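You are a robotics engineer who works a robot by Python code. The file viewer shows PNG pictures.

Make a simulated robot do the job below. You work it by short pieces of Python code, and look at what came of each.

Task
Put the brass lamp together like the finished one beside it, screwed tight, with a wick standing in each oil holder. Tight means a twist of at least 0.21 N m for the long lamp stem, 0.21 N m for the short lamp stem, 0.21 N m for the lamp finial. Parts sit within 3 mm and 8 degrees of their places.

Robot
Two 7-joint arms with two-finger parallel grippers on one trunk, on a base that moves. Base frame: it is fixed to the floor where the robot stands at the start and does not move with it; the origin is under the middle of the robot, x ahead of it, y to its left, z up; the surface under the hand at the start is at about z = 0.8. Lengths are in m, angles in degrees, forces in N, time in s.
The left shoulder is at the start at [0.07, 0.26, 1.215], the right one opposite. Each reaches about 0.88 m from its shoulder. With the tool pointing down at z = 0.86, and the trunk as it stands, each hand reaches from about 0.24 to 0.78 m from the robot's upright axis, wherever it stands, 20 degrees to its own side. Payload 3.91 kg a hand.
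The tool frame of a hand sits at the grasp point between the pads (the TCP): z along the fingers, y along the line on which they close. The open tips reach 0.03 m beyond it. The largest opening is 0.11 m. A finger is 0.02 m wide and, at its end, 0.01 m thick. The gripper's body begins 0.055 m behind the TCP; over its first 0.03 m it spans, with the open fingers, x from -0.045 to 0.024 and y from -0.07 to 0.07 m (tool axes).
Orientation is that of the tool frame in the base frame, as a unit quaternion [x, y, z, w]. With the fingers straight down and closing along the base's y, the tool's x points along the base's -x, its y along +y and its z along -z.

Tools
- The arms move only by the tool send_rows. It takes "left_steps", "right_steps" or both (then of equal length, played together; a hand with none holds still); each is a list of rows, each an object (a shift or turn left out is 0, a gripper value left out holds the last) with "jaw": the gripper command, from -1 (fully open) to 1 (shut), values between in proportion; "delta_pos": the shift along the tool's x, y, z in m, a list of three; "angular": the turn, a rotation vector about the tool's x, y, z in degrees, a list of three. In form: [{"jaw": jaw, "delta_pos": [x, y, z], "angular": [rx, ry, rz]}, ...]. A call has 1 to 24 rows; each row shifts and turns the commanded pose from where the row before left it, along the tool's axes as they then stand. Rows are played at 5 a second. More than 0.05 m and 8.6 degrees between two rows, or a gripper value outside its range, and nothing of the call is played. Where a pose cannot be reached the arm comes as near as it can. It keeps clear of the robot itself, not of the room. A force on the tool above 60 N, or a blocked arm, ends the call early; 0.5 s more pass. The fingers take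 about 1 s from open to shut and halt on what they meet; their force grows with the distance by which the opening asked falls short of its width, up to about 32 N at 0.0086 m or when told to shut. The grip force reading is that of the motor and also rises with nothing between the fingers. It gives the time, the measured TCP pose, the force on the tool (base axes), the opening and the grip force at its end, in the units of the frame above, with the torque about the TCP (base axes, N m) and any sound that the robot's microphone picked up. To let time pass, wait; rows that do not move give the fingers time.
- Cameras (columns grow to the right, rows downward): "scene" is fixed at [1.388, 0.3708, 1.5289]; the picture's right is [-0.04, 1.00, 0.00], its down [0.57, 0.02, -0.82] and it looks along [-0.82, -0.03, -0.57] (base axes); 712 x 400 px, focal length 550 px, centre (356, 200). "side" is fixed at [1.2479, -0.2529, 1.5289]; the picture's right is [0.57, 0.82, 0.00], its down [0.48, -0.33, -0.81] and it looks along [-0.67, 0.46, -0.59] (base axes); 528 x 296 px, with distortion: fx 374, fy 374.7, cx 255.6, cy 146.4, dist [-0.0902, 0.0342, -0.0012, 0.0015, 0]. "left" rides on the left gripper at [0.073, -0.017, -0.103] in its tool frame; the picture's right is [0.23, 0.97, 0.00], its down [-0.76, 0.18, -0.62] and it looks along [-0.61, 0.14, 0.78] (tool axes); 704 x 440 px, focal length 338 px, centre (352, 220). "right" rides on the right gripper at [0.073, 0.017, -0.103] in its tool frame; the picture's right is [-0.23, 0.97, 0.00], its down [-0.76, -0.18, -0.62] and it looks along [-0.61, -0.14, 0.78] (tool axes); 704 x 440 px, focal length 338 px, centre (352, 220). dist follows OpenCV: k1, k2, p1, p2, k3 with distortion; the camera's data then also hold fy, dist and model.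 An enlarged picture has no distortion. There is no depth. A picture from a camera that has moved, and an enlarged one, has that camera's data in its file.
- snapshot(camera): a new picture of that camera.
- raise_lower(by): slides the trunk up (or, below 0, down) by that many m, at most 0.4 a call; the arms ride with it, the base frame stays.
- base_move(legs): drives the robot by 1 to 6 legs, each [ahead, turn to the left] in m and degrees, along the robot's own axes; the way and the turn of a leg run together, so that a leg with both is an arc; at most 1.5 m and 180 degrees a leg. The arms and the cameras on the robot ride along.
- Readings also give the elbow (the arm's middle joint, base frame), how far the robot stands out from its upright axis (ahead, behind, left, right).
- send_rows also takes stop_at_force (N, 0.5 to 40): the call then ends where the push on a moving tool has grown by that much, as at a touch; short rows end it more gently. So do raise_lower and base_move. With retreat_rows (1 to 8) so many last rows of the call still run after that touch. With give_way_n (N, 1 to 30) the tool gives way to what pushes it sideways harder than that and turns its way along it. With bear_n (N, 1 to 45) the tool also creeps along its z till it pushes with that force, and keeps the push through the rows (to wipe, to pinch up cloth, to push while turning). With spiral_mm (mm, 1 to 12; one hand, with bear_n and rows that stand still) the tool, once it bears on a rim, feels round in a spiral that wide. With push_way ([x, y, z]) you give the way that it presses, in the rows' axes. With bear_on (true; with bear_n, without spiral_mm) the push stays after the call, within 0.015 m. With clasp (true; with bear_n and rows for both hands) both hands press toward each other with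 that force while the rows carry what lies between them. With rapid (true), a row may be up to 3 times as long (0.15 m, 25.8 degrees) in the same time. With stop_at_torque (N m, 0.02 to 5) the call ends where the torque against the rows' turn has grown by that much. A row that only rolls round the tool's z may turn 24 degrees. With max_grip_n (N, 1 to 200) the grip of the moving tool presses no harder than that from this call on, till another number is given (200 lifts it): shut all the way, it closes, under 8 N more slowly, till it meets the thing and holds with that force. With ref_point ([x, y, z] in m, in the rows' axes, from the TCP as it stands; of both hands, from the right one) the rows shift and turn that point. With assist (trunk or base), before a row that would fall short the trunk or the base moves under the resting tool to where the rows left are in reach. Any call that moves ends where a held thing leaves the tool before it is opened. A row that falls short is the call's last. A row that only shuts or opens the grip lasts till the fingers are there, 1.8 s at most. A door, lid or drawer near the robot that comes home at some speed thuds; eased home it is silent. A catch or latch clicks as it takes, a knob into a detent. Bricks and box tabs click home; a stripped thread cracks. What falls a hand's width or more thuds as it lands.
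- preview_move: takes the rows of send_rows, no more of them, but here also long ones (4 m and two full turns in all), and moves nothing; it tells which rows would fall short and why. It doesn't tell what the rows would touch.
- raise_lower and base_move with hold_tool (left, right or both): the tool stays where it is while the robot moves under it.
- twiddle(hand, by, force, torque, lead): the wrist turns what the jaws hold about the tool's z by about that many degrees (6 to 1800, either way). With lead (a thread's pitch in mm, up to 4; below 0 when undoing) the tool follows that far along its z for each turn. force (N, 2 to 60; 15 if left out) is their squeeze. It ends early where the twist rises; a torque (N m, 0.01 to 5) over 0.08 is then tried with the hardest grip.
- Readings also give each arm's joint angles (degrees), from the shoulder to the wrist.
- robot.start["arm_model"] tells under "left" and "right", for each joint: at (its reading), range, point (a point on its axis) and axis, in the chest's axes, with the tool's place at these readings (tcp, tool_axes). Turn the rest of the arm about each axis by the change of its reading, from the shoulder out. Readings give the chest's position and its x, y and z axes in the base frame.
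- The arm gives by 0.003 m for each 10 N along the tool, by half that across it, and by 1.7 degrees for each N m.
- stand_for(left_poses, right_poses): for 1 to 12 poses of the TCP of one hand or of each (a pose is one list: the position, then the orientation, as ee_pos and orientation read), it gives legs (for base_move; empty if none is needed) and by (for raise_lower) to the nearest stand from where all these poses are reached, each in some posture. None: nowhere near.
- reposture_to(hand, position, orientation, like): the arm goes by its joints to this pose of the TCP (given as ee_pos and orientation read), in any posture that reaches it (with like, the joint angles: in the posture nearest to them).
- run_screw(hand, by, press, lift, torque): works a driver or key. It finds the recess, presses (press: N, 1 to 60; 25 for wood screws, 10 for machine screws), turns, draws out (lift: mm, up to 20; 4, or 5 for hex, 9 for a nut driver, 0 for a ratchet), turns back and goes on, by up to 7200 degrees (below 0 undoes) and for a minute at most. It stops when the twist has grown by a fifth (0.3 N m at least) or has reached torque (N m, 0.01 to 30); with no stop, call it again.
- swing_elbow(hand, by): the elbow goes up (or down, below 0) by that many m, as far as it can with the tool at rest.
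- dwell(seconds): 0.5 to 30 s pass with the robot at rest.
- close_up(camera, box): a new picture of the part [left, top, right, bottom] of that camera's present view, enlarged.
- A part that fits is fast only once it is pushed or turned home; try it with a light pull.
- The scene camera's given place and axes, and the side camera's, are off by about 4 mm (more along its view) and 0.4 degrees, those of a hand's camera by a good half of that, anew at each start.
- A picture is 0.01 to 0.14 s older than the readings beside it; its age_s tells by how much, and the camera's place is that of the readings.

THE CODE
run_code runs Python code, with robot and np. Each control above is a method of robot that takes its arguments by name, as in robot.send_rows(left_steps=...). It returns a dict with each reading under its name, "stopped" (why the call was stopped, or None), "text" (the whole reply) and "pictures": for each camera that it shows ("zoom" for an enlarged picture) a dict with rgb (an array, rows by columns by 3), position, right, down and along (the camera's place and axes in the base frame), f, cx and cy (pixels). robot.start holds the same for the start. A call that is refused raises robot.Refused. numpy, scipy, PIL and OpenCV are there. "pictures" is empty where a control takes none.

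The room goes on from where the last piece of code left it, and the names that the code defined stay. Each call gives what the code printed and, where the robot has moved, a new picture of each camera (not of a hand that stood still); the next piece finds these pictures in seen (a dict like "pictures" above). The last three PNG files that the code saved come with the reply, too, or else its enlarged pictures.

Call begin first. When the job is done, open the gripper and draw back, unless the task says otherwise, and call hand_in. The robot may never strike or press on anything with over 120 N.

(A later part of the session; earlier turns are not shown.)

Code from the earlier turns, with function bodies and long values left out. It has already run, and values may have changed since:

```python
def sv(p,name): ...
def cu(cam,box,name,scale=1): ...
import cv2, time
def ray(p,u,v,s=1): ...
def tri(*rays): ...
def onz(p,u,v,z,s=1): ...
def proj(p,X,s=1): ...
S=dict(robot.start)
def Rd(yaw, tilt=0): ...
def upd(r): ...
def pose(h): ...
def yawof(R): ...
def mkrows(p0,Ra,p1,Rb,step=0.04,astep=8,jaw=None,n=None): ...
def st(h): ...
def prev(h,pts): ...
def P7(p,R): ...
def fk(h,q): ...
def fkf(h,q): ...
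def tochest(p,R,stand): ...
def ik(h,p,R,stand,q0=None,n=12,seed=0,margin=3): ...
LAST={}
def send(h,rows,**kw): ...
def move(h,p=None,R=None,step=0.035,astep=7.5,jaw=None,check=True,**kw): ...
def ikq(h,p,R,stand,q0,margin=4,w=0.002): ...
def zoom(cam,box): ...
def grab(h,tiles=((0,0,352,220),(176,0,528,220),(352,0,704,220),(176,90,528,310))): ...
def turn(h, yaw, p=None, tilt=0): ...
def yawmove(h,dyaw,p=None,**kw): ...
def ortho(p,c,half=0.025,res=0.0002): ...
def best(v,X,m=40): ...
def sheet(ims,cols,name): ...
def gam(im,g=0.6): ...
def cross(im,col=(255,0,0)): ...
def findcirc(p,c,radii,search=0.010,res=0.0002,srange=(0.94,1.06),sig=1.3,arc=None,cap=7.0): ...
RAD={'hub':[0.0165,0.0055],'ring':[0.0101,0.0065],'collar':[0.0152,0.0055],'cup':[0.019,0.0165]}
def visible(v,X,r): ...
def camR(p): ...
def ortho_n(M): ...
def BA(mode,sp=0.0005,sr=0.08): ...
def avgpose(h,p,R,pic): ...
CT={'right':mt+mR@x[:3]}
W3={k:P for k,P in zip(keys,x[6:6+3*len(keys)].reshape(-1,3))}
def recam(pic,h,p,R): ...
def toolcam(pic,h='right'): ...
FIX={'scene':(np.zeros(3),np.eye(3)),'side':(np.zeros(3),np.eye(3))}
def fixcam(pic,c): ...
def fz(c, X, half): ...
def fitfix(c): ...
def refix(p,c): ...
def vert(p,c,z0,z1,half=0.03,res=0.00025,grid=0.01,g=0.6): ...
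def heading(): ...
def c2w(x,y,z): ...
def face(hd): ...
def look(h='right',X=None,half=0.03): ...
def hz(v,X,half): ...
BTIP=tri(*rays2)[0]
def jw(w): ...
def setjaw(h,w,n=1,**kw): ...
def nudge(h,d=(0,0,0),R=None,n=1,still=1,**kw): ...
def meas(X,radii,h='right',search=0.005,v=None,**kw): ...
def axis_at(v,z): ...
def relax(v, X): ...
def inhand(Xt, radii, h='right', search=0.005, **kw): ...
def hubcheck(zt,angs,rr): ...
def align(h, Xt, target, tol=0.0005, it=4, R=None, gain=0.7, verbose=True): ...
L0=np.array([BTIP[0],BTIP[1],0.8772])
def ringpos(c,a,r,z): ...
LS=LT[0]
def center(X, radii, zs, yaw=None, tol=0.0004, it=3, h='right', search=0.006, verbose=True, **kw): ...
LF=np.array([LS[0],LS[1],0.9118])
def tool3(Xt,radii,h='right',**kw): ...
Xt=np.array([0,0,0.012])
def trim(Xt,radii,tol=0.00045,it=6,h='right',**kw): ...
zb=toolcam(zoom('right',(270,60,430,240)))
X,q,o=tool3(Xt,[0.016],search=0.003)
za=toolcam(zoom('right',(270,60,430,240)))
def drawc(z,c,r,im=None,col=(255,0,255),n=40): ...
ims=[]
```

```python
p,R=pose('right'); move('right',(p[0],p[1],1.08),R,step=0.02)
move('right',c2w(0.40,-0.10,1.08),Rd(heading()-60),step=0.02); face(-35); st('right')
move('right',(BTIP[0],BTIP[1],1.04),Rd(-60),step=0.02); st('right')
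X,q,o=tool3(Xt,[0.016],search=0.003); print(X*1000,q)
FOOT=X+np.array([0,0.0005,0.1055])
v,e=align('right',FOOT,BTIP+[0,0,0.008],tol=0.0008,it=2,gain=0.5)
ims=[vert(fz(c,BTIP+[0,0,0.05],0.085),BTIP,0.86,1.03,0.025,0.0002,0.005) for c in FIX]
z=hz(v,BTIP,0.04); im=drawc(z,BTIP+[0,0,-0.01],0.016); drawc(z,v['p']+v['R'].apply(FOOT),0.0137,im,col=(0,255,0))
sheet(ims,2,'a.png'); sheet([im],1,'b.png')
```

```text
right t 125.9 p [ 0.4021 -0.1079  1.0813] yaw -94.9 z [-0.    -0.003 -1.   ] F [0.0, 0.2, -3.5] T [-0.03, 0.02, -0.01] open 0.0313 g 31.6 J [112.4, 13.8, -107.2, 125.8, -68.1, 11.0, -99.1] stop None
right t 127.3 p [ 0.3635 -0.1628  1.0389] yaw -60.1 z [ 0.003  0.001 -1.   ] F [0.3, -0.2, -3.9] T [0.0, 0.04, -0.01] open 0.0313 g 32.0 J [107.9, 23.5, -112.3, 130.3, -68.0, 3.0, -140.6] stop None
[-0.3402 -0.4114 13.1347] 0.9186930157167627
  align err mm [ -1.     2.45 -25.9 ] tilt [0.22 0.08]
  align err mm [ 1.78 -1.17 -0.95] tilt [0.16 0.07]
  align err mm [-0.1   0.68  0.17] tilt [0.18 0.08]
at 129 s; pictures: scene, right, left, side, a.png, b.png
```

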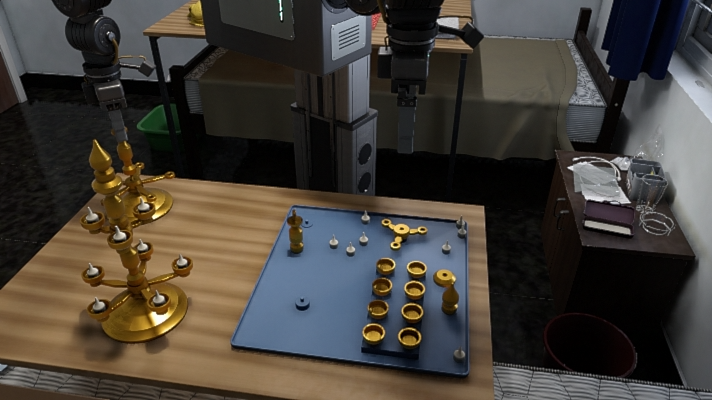

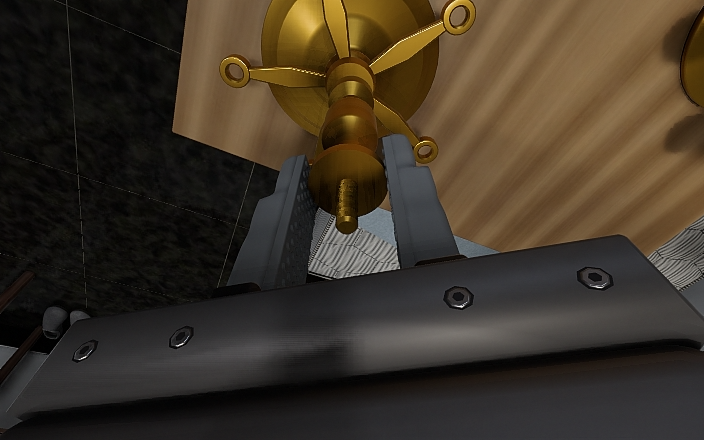

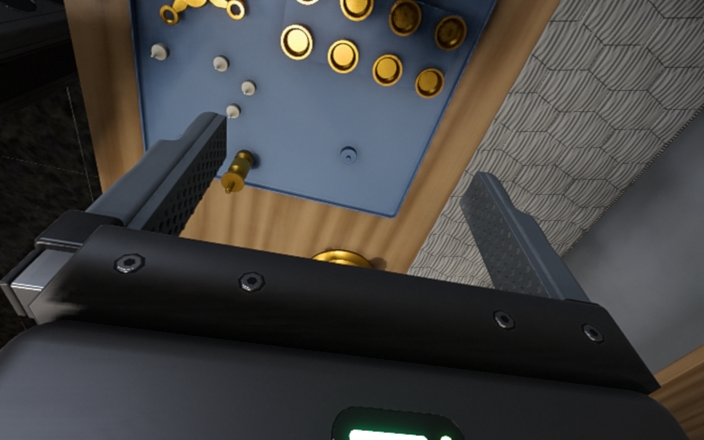

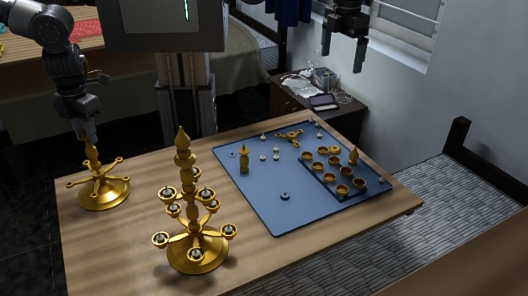

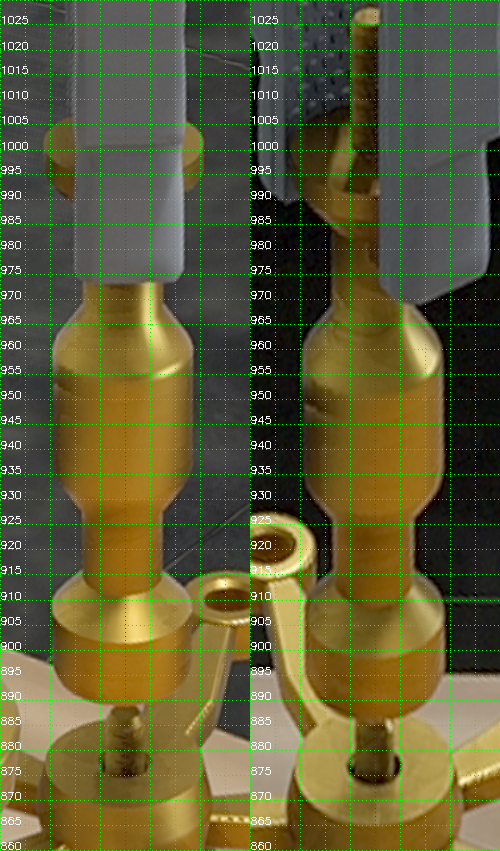

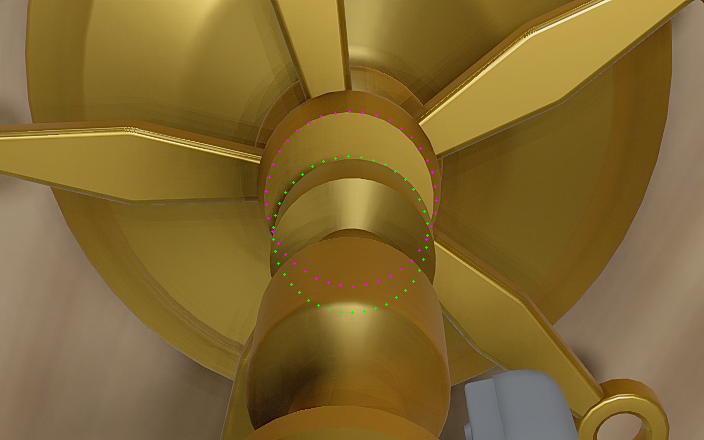

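```python
r=nudge('right',(0,0,-0.018),n=12,still=0,stop_at_force=4); st('right')
r=send('right',[{},{},{}]); st('right'); v=look(); print('foot',v['p']+v['R'].apply(FOOT))
ims=[vert(fz(c,BTIP+[0,0,0.05],0.085),BTIP,0.86,1.03,0.025,0.0002,0.005) for c in FIX]; sheet(ims,2,'a.png')
print(r['text'])
```

```text
STOPPED: stopped in row 10 (right hand): the force on the tool changed by as much as was asked; the commanded pose now lies on the row's line, as far along as the tool got
right t 132.0 p [ 0.3628 -0.162   0.9999] yaw -60.1 z [ 0.001  0.002 -1.   ] F [-1.1, 1.2, -4.2] T [-0.02, 0.11, 0.01] open 0.0313 g 31.8 J [103.0, 22.2, -115.4, 128.2, -66.5, -2.7, -142.0] stop stopped in row 10 (right hand): the force on the tool changed by as much as was asked; the commanded pose now lies on the row's line, as far along as the tool got
right t 132.7 p [ 0.3628 -0.162   0.9999] yaw -60.1 z [ 0.001  0.002 -1.   ] F [-0.7, -0.7, -2.6] T [-0.01, 0.1, 0.02] open 0.0313 g 31.4 J [102.9, 22.2, -115.4, 128.2, -66.5, -2.7, -142.0] stop None
foot [ 0.3638 -0.1623  0.8809]
clock: 132.7
left_ee_pos: [0.6497, 0.4236, 1.1809]
left_orientation: [0.735, 0.678, 0.002, 0.0]
left_contact_force: [-0.6, 0.3, -0.7]
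left_mean force: [-0.02, -0.22, -0.27]
left_torque: [0.01, 0.01, -0.01]
left_opening: 0.1101
left_grasp_force: 0.1
left_joint angles: [4.7, 128.0, -4.7, 135.2, -62.0, 26.1, 78.8]
left_elbow: [0.5162, 0.6139, 1.524]
right_ee_pos: [0.3628, -0.162, 0.9999]
right_orientation: [0.501, 0.866, 0.001, 0.0]
right_contact_force: [-0.7, -0.7, -2.6]
right_mean force: [-0.41, 0.78, -2.53]
right_torque: [-0.01, 0.1, 0.02]
right_opening: 0.0313
right_grasp_force: 31.4
right_joint angles: [102.9, 22.2, -115.4, 128.2, -66.5, -2.7, -142.0]
right_elbow: [0.2598, -0.3512, 1.3614]
right joints allow a turn about the tool's z of: [310.0, -30.0]
trunk travel left (down, up): [-0.803, 0.137]
robot x, y, heading: [0.1294, 0.1998, -34.8]
stands out: [0.486, 0.284, 0.644, 0.451]
chest position: [0.1294, 0.2016, 1.293]
chest axes: [[0.8205, -0.5717, -0.0002], [0.5717, 0.8205, -0.0001], [0.0002, -0.0001, 1.0]]
at 133 s; pictures: scene, right, side, a.png
```

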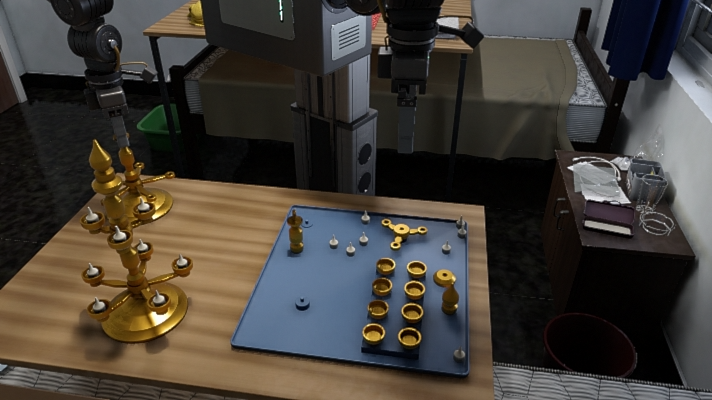

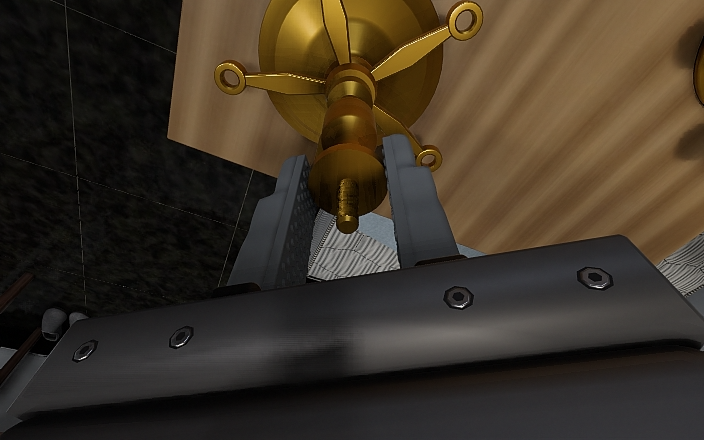

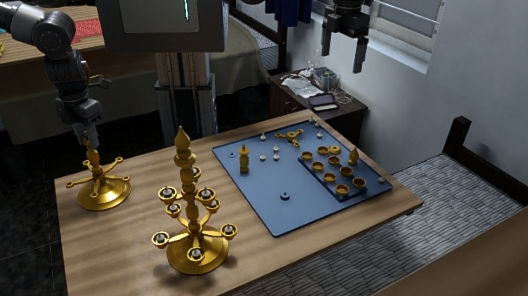

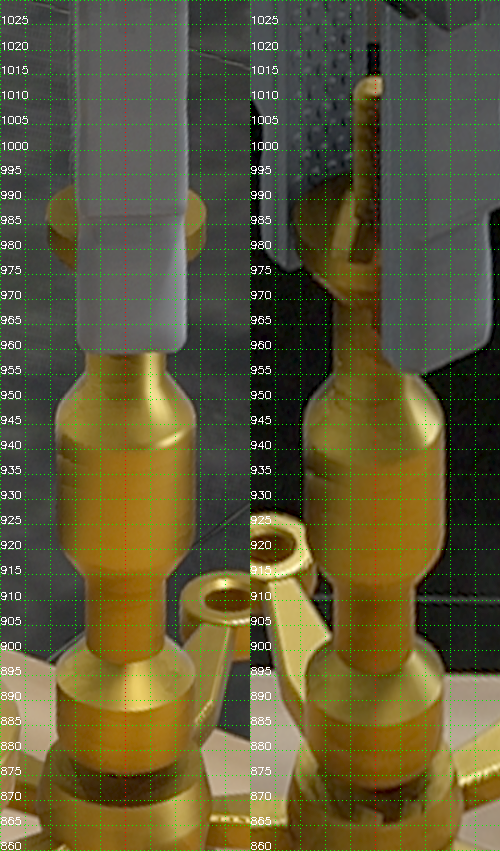

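```python
def rep(h='right'):
    v=look(h); print('z %.4f yaw %.1f'%(v['p'][2],yawof(v['R'])),'xy',v['p'][:2],'meanF',LAST['r'].get(h+'_mean force'),'T',S[h+'_torque'],'open',S[h+'_opening'],'J7',S[h+'_joint angles'][6],[l for l in LAST['r']['text'].split('\n') if 'sound' in l or 'hear' in l]); return v
send('right',[{'delta_pos':[0,0,0.001]},{},{},{}]); rep()
for k in range(3):
    r=send('right',[{'angular':[0,0,8],'delta_pos':[0,0,0.00125*8/360]}]*12+[{},{},{}],stop_at_torque=0.15); rep()
    if r['stopped']: break
ims=[vert(fz(c,BTIP+[0,0,0.05],0.085),BTIP,0.86,1.03,0.025,0.0002,0.005) for c in FIX]; sheet(ims,2,'a.png')
```

```text
z 0.9995 yaw -60.2 xy [ 0.3635 -0.1622] meanF [-0.46, 0.74, -2.75] T [0.01, 0.1, 0.02] open 0.0313 J7 -142.0 []
z 0.9999 yaw -156.0 xy [ 0.363  -0.1625] meanF [0.79, 1.16, -3.22] T [-0.03, -0.04, -0.05] open 0.0313 J7 -46.2 []
z 0.9990 yaw 108.0 xy [ 0.363  -0.1621] meanF [0.58, 2.64, -2.55] T [-0.03, -0.02, 0.0] open 0.0313 J7 49.7 []
z 0.9990 yaw 11.8 xy [ 0.3627 -0.1625] meanF [1.91, 0.73, -2.88] T [0.01, -0.03, -0.04] open 0.0313 J7 146.1 []
at 143 s; pictures: scene, right, side, a.png
```

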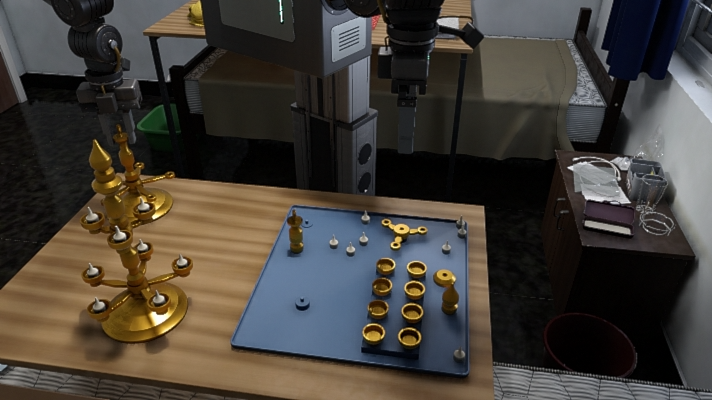

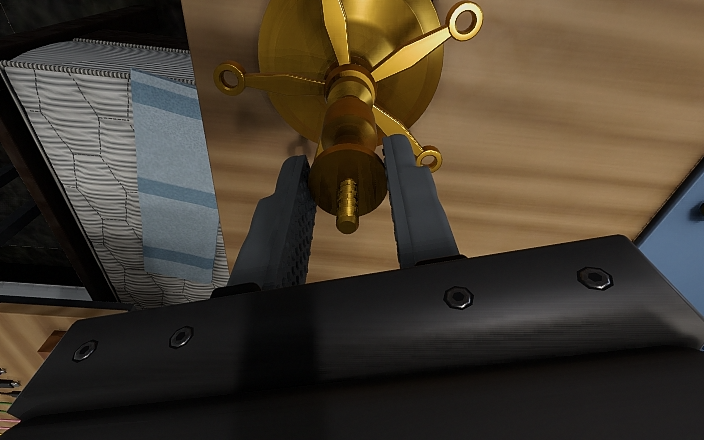

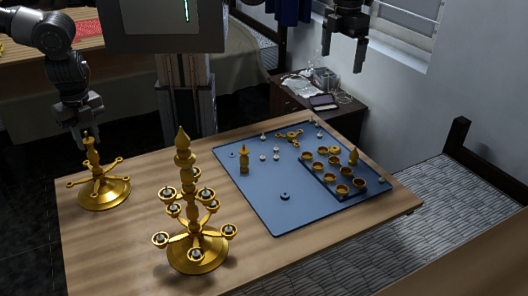

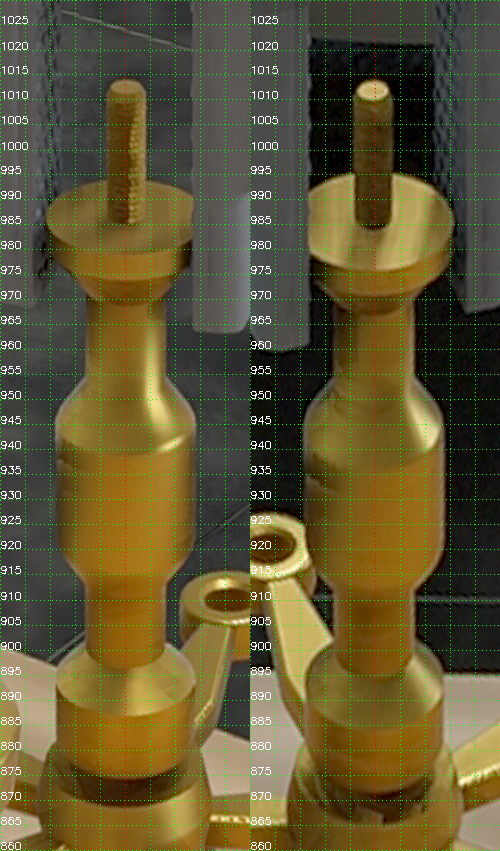

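```python
def tipz(c0,half=0.02):
    # enlarged fixed-camera strips round a point on the lamp axis
    return [vert(fz(c,c0,0.06),c0,c0[2]-half,c0[2]+half,0.022,0.0001,0.005) for c in FIX]
ims=tipz(BTIP-[0,0,0.008])
setjaw('right',0.045); st('right')
send('right',[{'angular':[0,0,-20]}]*12+[{}]); st('right')
X,o=trim(np.array([0,-0.0003,0.013]),[0.016],search=0.003)
r=upd(robot.twiddle(hand='right',by=360,force=15,lead=1.25)); print(r['text']); st('right')
ims+=tipz(BTIP-[0,0,0.008]); sheet(ims,4,'a.png')
```

```text
right t 143.5 p [ 0.3625 -0.1622  0.9986] yaw 11.7 z [-0.002  0.002 -1.   ] F [0.0, 0.5, -0.9] T [-0.02, -0.01, 0.0] open 0.0452 g 0.0 J [99.8, 23.5, -110.2, 128.2, -71.7, -2.6, 146.0] stop None
right t 146.5 p [ 0.3625 -0.1612  0.9989] yaw -107.8 z [-0.002 -0.001 -1.   ] F [-0.3, 0.0, -1.2] T [0.03, 0.0, 0.01] open 0.0452 g 0.1 J [101.8, 22.7, -113.8, 128.2, -68.3, -2.9, -94.4] stop None
  trim 3 [-0.23 -0.06 13.37] 0.93
clock: 166.8
left_ee_pos: [0.6501, 0.4243, 1.1806]
left_orientation: [0.735, 0.678, 0.002, 0.0]
left_contact_force: [0.4, -0.5, -0.3]
left_mean force: [0.15, -0.1, 0.1]
left_torque: [-0.02, -0.02, -0.02]
left_opening: 0.1101
left_grasp_force: 0.1
left_joint angles: [4.7, 128.0, -4.7, 135.2, -62.0, 26.1, 78.8]
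left_elbow: [0.5165, 0.613, 1.5254]
right_ee_pos: [0.3621, -0.1622, 0.9981]
right_orientation: [-0.587, 0.81, 0.0, 0.0]
right_contact_force: [-0.2, -0.6, 0.2]
right_mean force: [0.07, -0.03, -0.23]
right_torque: [-0.02, 0.02, 0.04]
right_opening: 0.0487
right_grasp_force: 0.0
right_joint angles: [90.4, 25.5, -97.5, 127.7, -84.0, -4.2, 85.4]
right_elbow: [0.2513, -0.3656, 1.2902]
trunk travel left (down, up): [-0.803, 0.137]
robot x, y, heading: [0.1294, 0.1998, -34.8]
stands out: [0.486, 0.284, 0.644, 0.459]
chest position: [0.1291, 0.2014, 1.2943]
chest axes: [[0.8205, -0.5717, -0.0001], [0.5717, 0.8205, -0.0001], [0.0001, 0.0001, 1.0]]
fingers rolled: 360.0
strokes: 3
right t 166.8 p [ 0.3621 -0.1622  0.9981] yaw 71.9 z [ 0.  0. -1.] F [-0.2, -0.6, 0.2] T [-0.02, 0.02, 0.04] open 0.0487 g 0.0 J [90.4, 25.5, -97.5, 127.7, -84.0, -4.2, 85.4] stop None
at 167 s; pictures: scene, right, side, a.png
```

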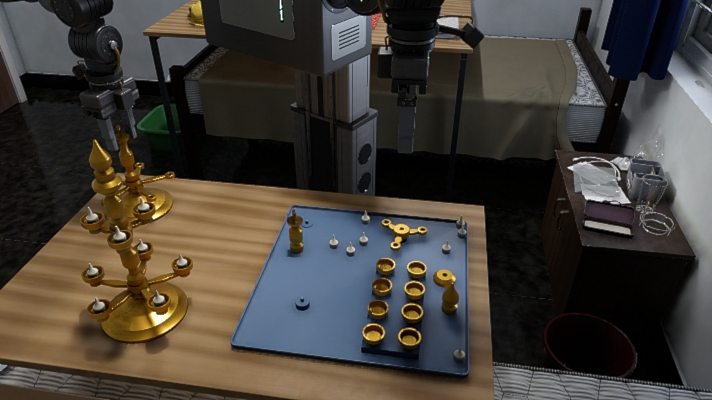

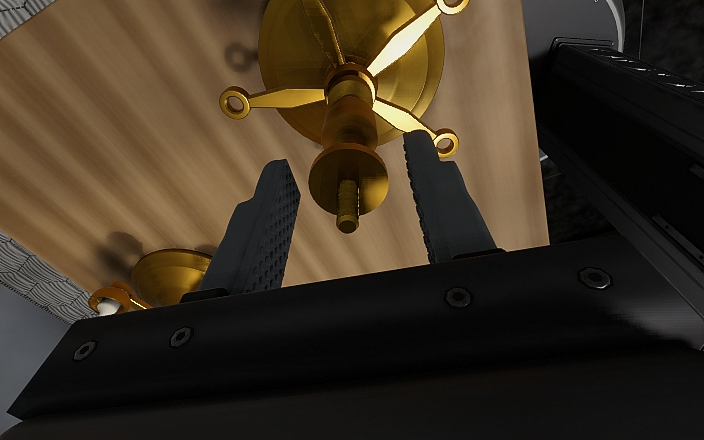

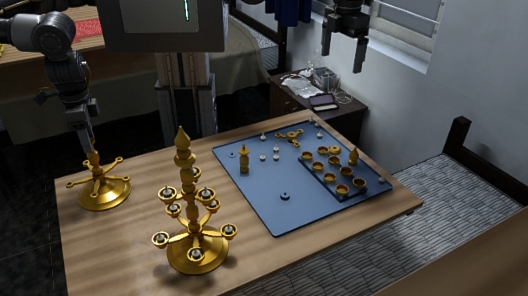

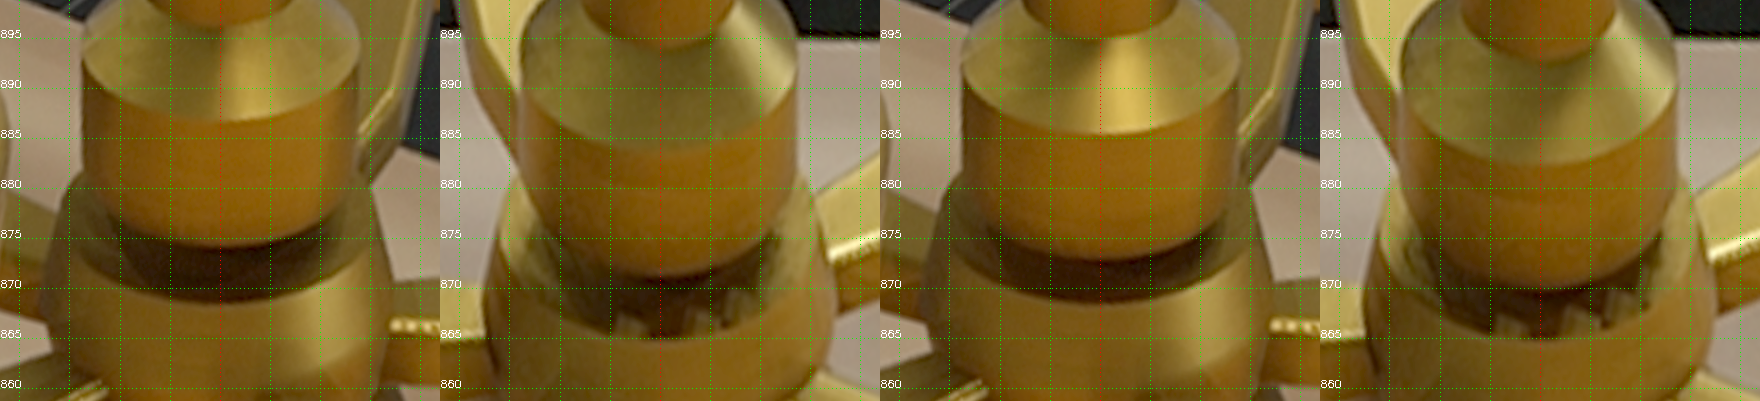

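```python
def extra(r):
    L=r['text'].split('\n'); i=[k for k,l in enumerate(L) if l.startswith('chest axes')][0]
    print([l for l in L[:2] if not l.startswith(('clock','left_ee'))]+L[i+1:]+[l for l in L if 'sound' in l.lower()])
def ringangs(c=None,z=0.869,a0=47.2,r=0.08,n=5,cams=('side',),search=0.012):
    c=L0 if c is None else c; out=[];ims=[]
    for cam in cams:
        zz=fz(cam,(c[0],c[1],z),0.085 if r>0.06 else 0.06)
        for k in range(n):
            X=ringpos(c,a0+360/n*k,r,z); Y,s,q,o=findcirc(zz,X,RAD['ring'],search=search,res=0.0003); d=Y-c; ims.append(o)
            out.append((round(float(np.degrees(np.arctan2(d[1],d[0]))-360/n*k)%360,1),round(float(np.hypot(*d[:2])*1000),1),round(float(q),2)))
    return out,ims
print(ringangs()[0])
send('right',[{'angular':[0,0,-20]}]*9+[{}]); r=upd(robot.swing_elbow(hand='right',by=0.07)); st('right')
X,o=trim(np.array([0,-0.0003,0.013]),[0.016],search=0.003)
r=upd(robot.twiddle(hand='right',by=1080,force=15,lead=1.25)); extra(r); st('right')
print(ringangs()[0])
sheet(tipz(BTIP-[0,0,0.008]),4,'a.png')
```

```text
[(47.0, 80.1, 1.26), (46.9, 79.6, 1.86), (47.4, 79.2, 1.7), (47.6, 80.0, 1.39), (47.2, 80.1, 1.24)]
right t 170.1 p [ 0.3629 -0.1614  0.9981] yaw -108.3 z [ 0.004 -0.002 -1.   ] F [0.2, 0.5, -0.5] T [0.0, 0.0, 0.0] open 0.0487 g 0.1 J [114.2, 14.5, -133.9, 128.6, -46.9, -2.4, -92.8] stop None
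  trim 1 [-0.16 -0.39 12.93] 0.92
['fingers rolled: 833.0', 'strokes: 9', 'stopped: it turns too hard, or the strokes slip, at about 0.49 N m']
right t 242.5 p [ 0.3638 -0.1614  0.9925] yaw -102.5 z [-0.001  0.002 -1.   ] F [-0.3, 0.1, 0.9] T [0.03, 0.0, -0.02] open 0.0484 g 0.0 J [89.3, 25.4, -96.6, 127.3, -84.8, -4.5, -100.7] stop it turns too hard, or the strokes slip, at about 0.49 N m
[(46.9, 80.1, 1.24), (46.9, 79.6, 1.86), (47.4, 79.2, 1.7), (47.6, 80.0, 1.38), (47.2, 80.2, 1.22)]
at 243 s; pictures: scene, right, side, a.png
```

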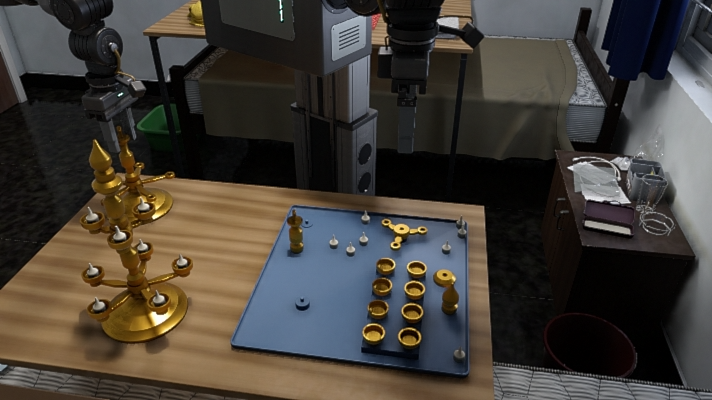

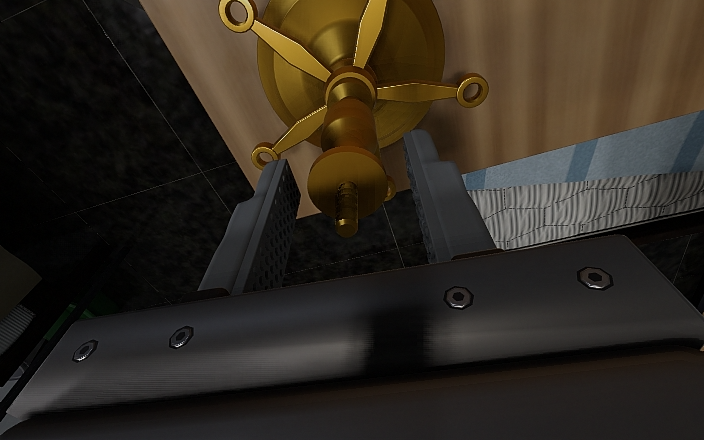

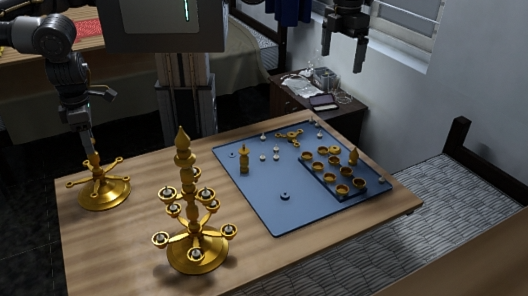

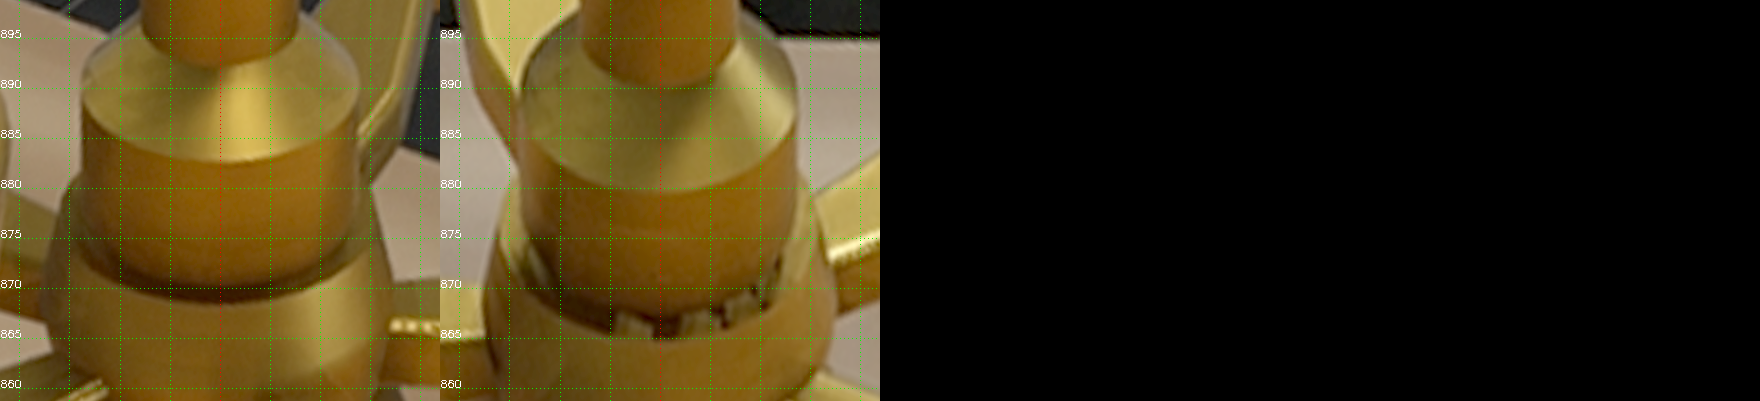

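```python
print([k for k in r.keys() if not k.startswith(('left','right'))])
def twisttest(h='right',goal=0.28,maxdeg=30,stepdeg=0.5):
    send(h,[{'jaw':1}],max_grip_n=200); send(h,[{},{}]); y0=yawof(pose(h)[1]); tot=0; log=[]
    while tot<maxdeg:
        r=send(h,[{'angular':[0,0,stepdeg]},{}]); tot+=stepdeg
        tz=np.mean([S[h+'_torque'][2]]+[upd(robot.snapshot(camera='side'))[h+'_torque'][2] for _ in range(0)])
        log.append((tot,round(float((y0-yawof(pose(h)[1])+180)%360-180),1),float(tz)))
        if tz>=goal: break
    print(log); ts=[]
    for i in range(4): send(h,[{}]); ts.append(S[h+'_torque'][2])
    print('held twist',ts,'F',S[h+'_contact_force'],'yaw moved',round(float((y0-yawof(pose(h)[1])+180)%360-180),1))
    return np.mean(ts)
r=upd(robot.swing_elbow(hand='right',by=0.04))
X,o=trim(np.array([0,-0.0003,0.011]),[0.016],search=0.003)
twisttest(goal=0.27)
setjaw('right',0.05); st('right')
print(ringangs()[0])
```

```text
['stopped', 'text', 'clock', 'trunk travel left (down, up)', 'robot x, y, heading', 'stands out', 'chest position', 'chest axes', 'fingers rolled', 'strokes', 'pictures']
  trim 0 [-0.24 -0.39 11.97] 0.9
[(0.5, 0.0, 0.24), (1.0, 0.4, 0.41)]
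held twist [0.42, 0.32, 0.3, 0.34] F [-0.9, 0.8, 0.4] yaw moved 0.5
right t 247.9 p [ 0.3637 -0.1614  0.9924] yaw -103.5 z [-0.001  0.002 -1.   ] F [-0.1, -0.4, 0.0] T [-0.03, -0.02, 0.01] open 0.0502 g 0.0 J [97.9, 23.9, -108.5, 127.7, -73.3, -3.4, -99.2] stop None
[(46.8, 80.0, 1.26), (46.8, 79.5, 1.88), (47.3, 79.2, 1.7), (47.5, 80.0, 1.4), (47.1, 80.2, 1.22)]
at 248 s; pictures: scene, side, 451_zoom.png, 461_zoom.png
```

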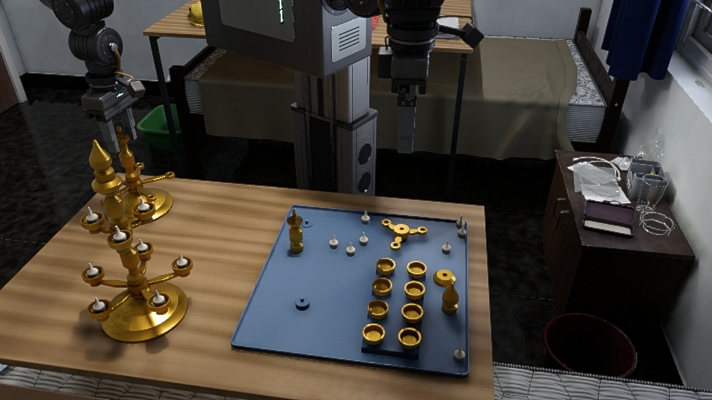

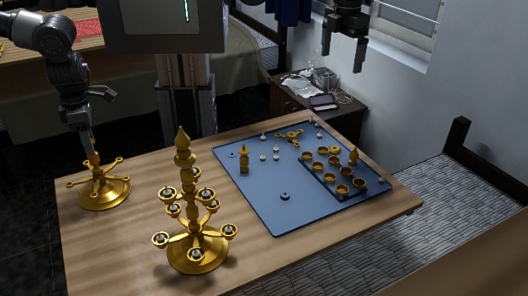

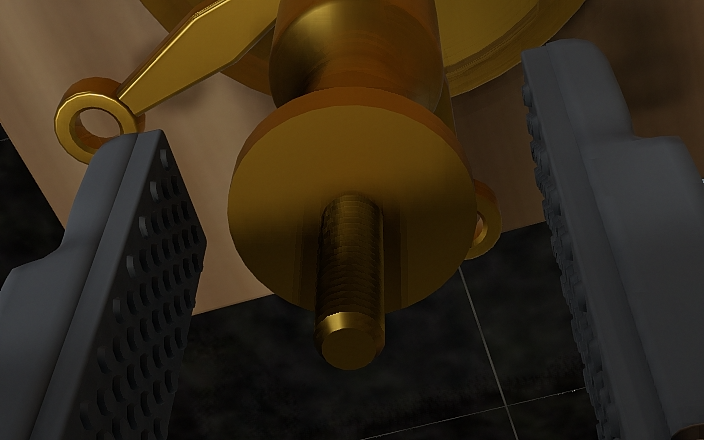

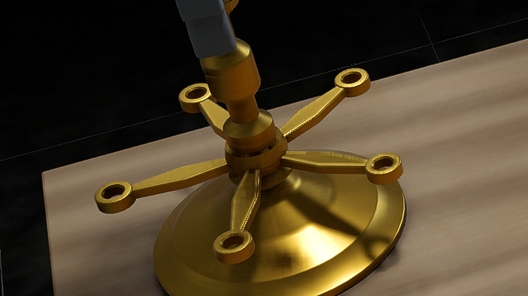

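```python
def trunk(z):
    d=z-S['chest position'][2]
    if abs(d)>0.01: upd(robot.raise_lower(by=float(d)))
def j7(h='right'): return S[h+'_joint angles'][6]
def goyaw(p,yaw,h='right',step=0.03,astep=8):
    # go to p and the world yaw, turning the way that keeps joint 7 in its range
    p0,Ra=pose(h); d=(yaw-yawof(Ra)+180)%360-180
    c=[x for x in (d-360,d,d+360) if abs(j7(h)-x)<=168] or [d]
    d=min(c,key=lambda x:abs(j7(h)-x))
    return yawmove(h,d,p,step=step,astep=astep)
ZT=1.07
def transit(hd,tz=1.293,z=None):
    z=z or ZT; p,R=pose('right')
    if p[2]<z-0.005 : move('right',(p[0],p[1],z),Rd(yawof(R)),step=0.025)
    if S['chest position'][2]<tz-0.01:
        trunk(tz)
    p,R=pose('right'); move('right',c2w(0.43,-0.14,max(z,min(p[2],z+0.0))),Rd(yawof(R)),step=0.03)
    face(hd)
c0=W3['cup0']; u=(W3['cup2']-c0)/2; w=(W3['cup4']+W3['cup5']-W3['cup0']-W3['cup1'])/2
CUP=[np.r_[(c0+u*(k%4)+w*(k//4))[:2],0.836] for k in range(8)]; print(np.array(CUP))
def bearing(X): 
    d=np.array(X[:2])-np.array(S['chest position'][:2]); return np.degrees(np.arctan2(d[1],d[0])),np.linalg.norm(d)
transit(44); st('right')
setjaw('right',0.05)
X=CUP[0]; goyaw((X[0],X[1],0.96),-60); move('right',(X[0],X[1],0.89),Rd(-60)); st('right')
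CR_=[0.0186,0.0161]
v,Xw,e,o=center(X,CR_,[0.872,0.852],it=1); 
Xc,o2=trim(np.array([0,-0.0003,0.016]),CR_,search=0.003)
sheet([o,o2],2,'a.png')
sheet([gam(fz('side',X,0.05)['rgb']),gam(fz('scene',X,0.05)['rgb'])],2,'b.png')
```

```text
[[0.5858 0.4035 0.836 ]
 [0.6433 0.396  0.836 ]
 [0.7008 0.3885 0.836 ]
 [0.7583 0.381  0.836 ]
 [0.5937 0.4629 0.836 ]
 [0.6512 0.4555 0.836 ]
 [0.7087 0.448  0.836 ]
 [0.7661 0.4405 0.836 ]]
right t 254.1 p [0.5354 0.3974 1.0704] yaw -24.8 z [ 0.  0. -1.] F [-0.2, -0.2, -0.2] T [-0.02, -0.01, 0.0] open 0.0502 g 0.0 J [111.1, 20.1, -110.7, 123.0, -68.2, 9.7, -100.3] stop None
right t 257.5 p [0.5877 0.4048 0.893 ] yaw -59.8 z [ 0.002 -0.001 -1.   ] F [0.6, -0.1, 0.5] T [-0.02, -0.04, -0.02] open 0.0502 g 0.1 J [89.5, 20.7, -120.0, 103.8, -60.8, -7.4, -85.0] stop None
  z 0.8935 X [0.5867 0.4038 0.836 ] s 0.997 q 0.90 err mm [-0.44 -0.88] tilt [ 0.15 -0.03]
  z 0.8708 X [0.5864 0.4041 0.836 ] s 0.992 q 0.93 err mm [-0.71 -0.05] tilt [ 0.23 -0.15]
  z 0.8523 X [0.5862 0.4034 0.836 ] s 0.998 q 0.93 err mm [-0.69 -0.11] tilt [ 0.15 -0.15]
  trim 1 [-0.26 -0.01 16.67] 0.94
at 260 s; pictures: scene, right, left, side, a.png, b.png
```

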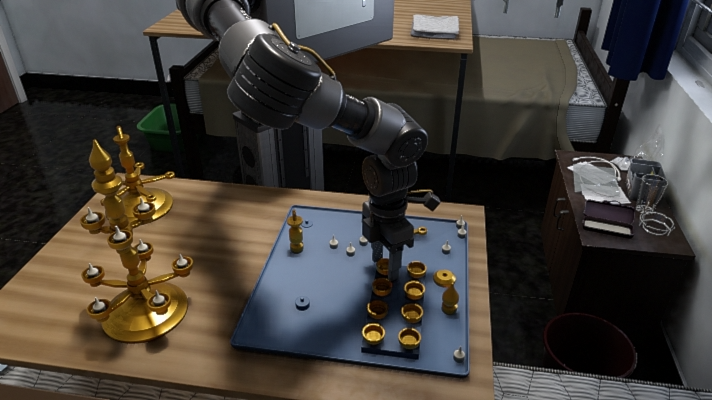

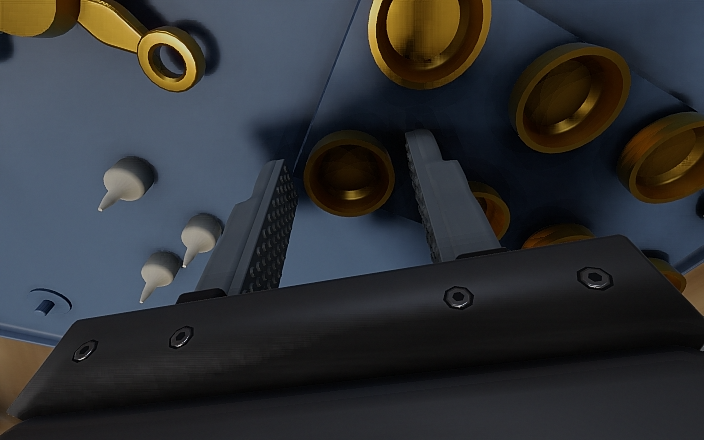

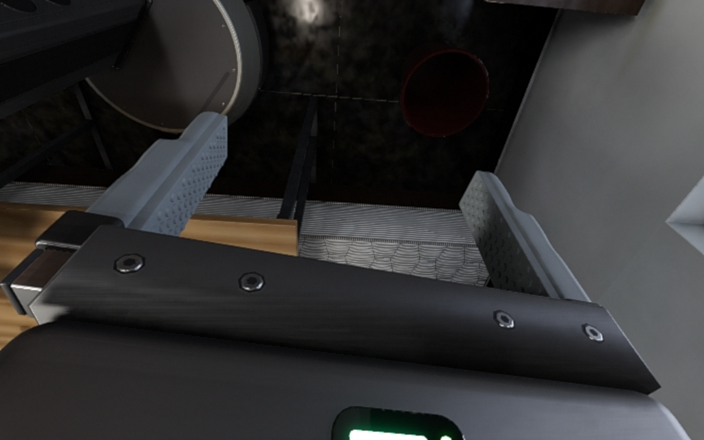

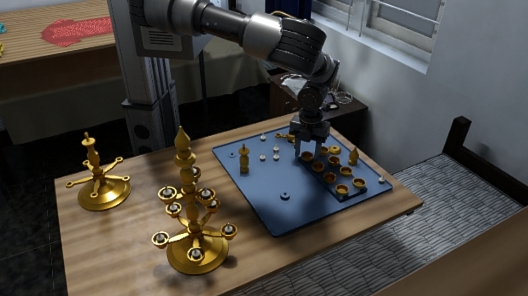

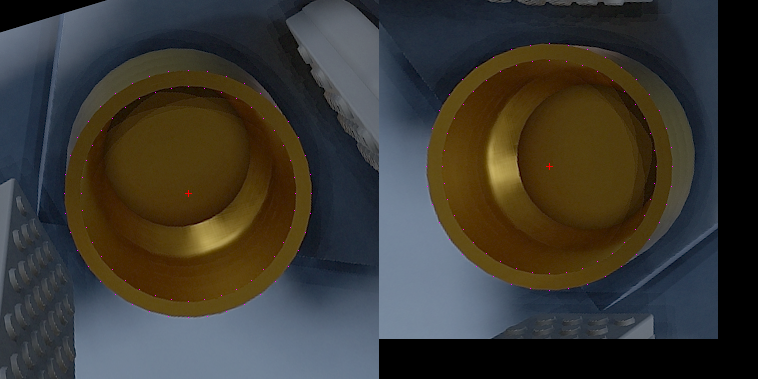

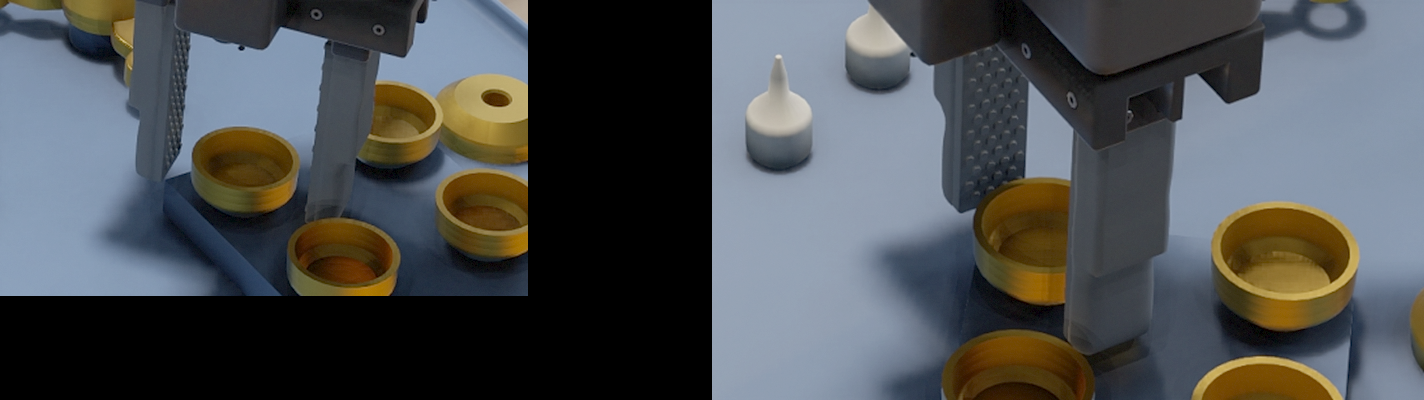

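```python
send('right',[{'jaw':1}],max_grip_n=15); send('right',[{}]); st('right')
nudge('right',(0,0,0.02),n=5,still=0); nudge('right',(0,0,0.03),n=2,still=3); st('right')
Xc,q,o=tool3(np.array([0,-0.0003,0.016]),CR_,search=0.003); print(Xc*1000,q)
v=look(); Pw=v['p']+v['R'].apply(Xc); print(Pw)
sheet([vert(fz(c,Pw-[0,0,0.02],0.05),Pw,Pw[2]-0.06,Pw[2]+0.02,0.03,0.00012,0.005) for c in FIX],2,'a.png')
z=hz(v,[X[0],X[1],0.82],0.03); sheet([gam(ortho(z,[X[0],X[1],0.82],0.02,0.0001))],1,'b.png')
```

```text
right t 261.9 p [0.5858 0.4033 0.852 ] yaw -59.8 z [ 0.002 -0.004 -1.   ] F [0.3, 0.1, -0.6] T [0.03, 0.0, 0.0] open 0.0363 g 12.4 J [84.7, 19.6, -121.4, 99.0, -58.0, -9.9, -88.3] stop None
right t 264.4 p [0.5852 0.4051 0.9019] yaw -60.0 z [ 0.003 -0.002 -1.   ] F [-0.2, -0.3, -1.0] T [0.0, -0.02, -0.04] open 0.0363 g 12.7 J [90.1, 21.0, -118.8, 104.8, -62.2, -7.0, -84.2] stop None
[-0.9234 -0.4404 16.7834] 1.0087647756421283
[0.585  0.4035 0.885 ]
at 264 s; pictures: scene, right, side, a.png, b.png
```

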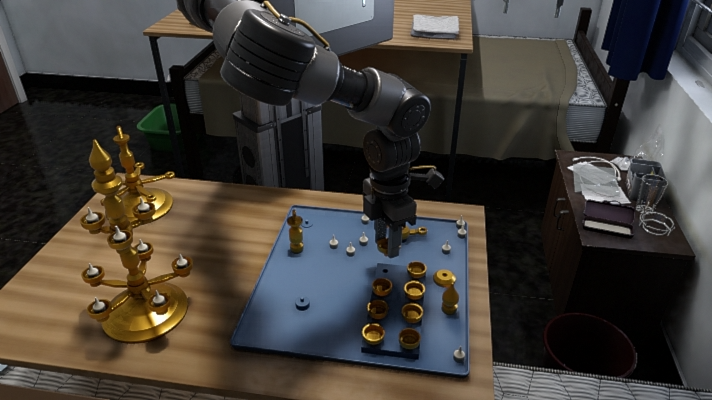

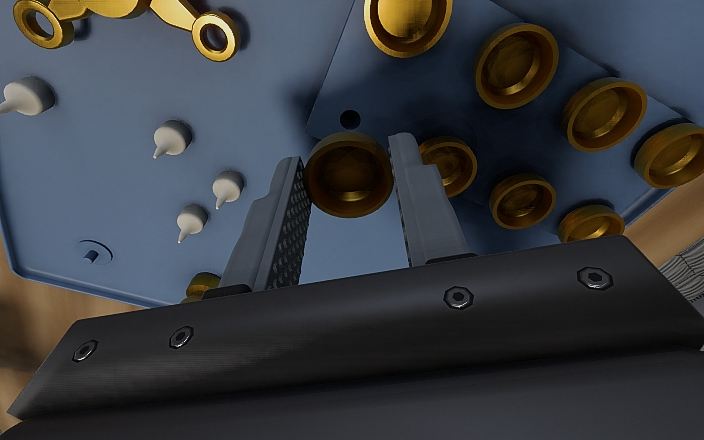

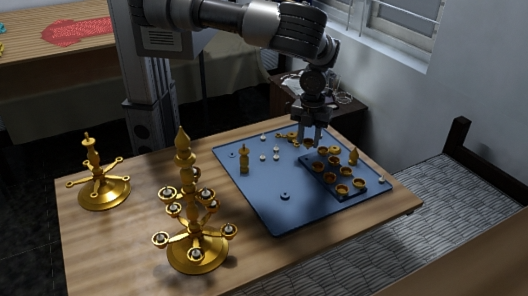

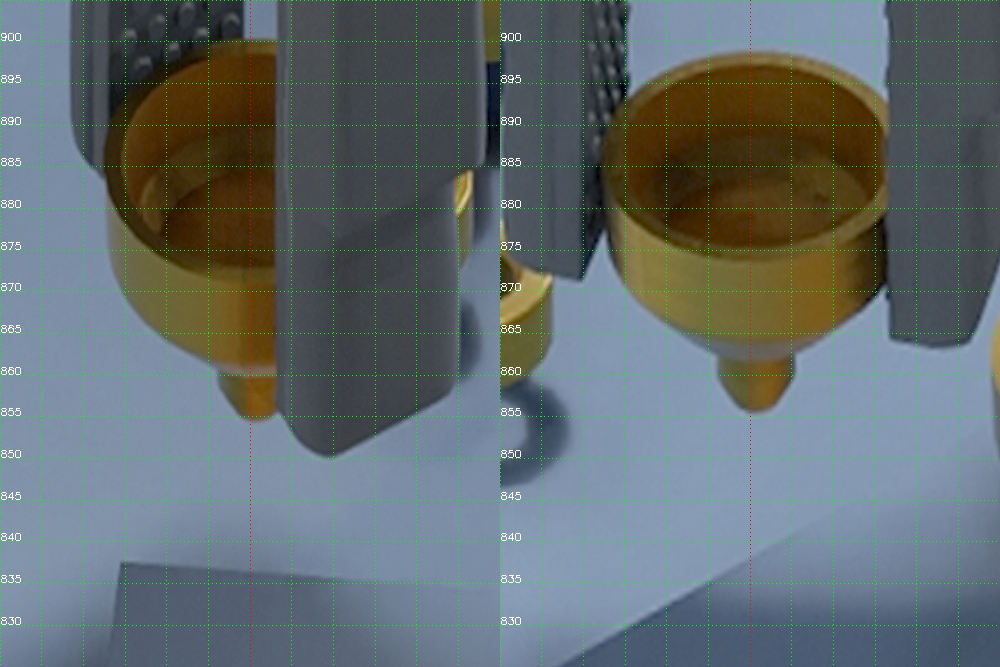

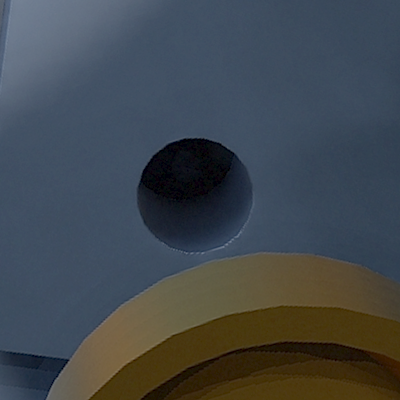

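```python
RING={}
def placecup(a,r=0.08,zr=0.869,hd=-40,hover=0.10,Rw=None):
    X=ringpos(L0,a,r,zr); yaw=a-180
    Xc,q,o=tool3(np.array([0,-0.0003,0.0165]),CR_,search=0.004); print('cup in hand',(Xc*1000).round(2),round(q,2))
    assert q>0.5 and np.linalg.norm(Xc-[0,0,0.0165])<0.004
    p,R=pose('right'); goyaw((X[0],X[1],p[2]),yaw); move('right',(X[0],X[1],zr+hover),Rd(yaw),step=0.02)
    v,Y,s,q,o=meas(X,RAD['ring'],search=0.005); print('ring',Y,'off mm',((Y-X)*1000).round(1),'s %.3f q %.2f'%(s,q)); ims=[o]
    assert q>0.6 and np.linalg.norm(Y-X)<0.004
    Y=(Y+X)/2 if np.linalg.norm(Y-X)<0.0015 else Y
    PEG=Xc+[0,0,0.028]
    v,e=align('right',PEG,Y+[0,0,0.005],tol=0.0009,it=3,gain=0.5,verbose=False); print('peg err mm',(e*1000).round(2))
    r_=nudge('right',(0,0,-0.021),n=10,still=0,stop_at_force=4)
    send('right',[{},{},{}]); v=look(); rim=v['p']+v['R'].apply(Xc); print('rim',rim,'above ring %.1f mm'%((rim[2]-zr)*1000),'F',LAST['r'].get('right_mean force'))
    return rim,ims
def release(X,radii,w=0.05,up=0.045):
    setjaw('right',w); nudge('right',(0,0,0.02),n=3,still=0); nudge('right',(0,0,up-0.02),n=2)
    v,Y,s,q,o=meas(X,radii,search=0.005); print('placed',Y,'off mm',((Y-X)*1000).round(1),'s %.3f q %.2f'%(s,q)); return Y,o
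transit(-40); st('right')
rim,ims=placecup(47.2)
ims+=[gam(fz('side',rim,0.04)['rgb'])]
sheet(ims,2,'a.png')
```

```text
right t 271.4 p [ 0.3661 -0.1833  1.0701] yaw -144.3 z [-0.001  0.004 -1.   ] F [-0.7, 0.1, 0.6] T [-0.01, 0.01, -0.02] open 0.0363 g 12.7 J [108.9, 21.0, -107.7, 122.9, -71.3, 9.2, -65.4] stop None
cup in hand [-0.76 -0.34 16.43] 1.14
ring [ 0.418  -0.1026  0.869 ] off mm [-0.3  0.1  0. ] s 1.007 q 1.19
peg err mm [-0.01  0.93  0.13]
STOPPED: stopped in row 10 (right hand): the force on the tool changed by as much as was asked; the commanded pose now lies on the row's line, as far along as the tool got
rim [ 0.4175 -0.104   0.8857] above ring 16.7 mm F [-0.3, 0.32, 0.5]
at 281 s; pictures: scene, right, left, side, a.png
```

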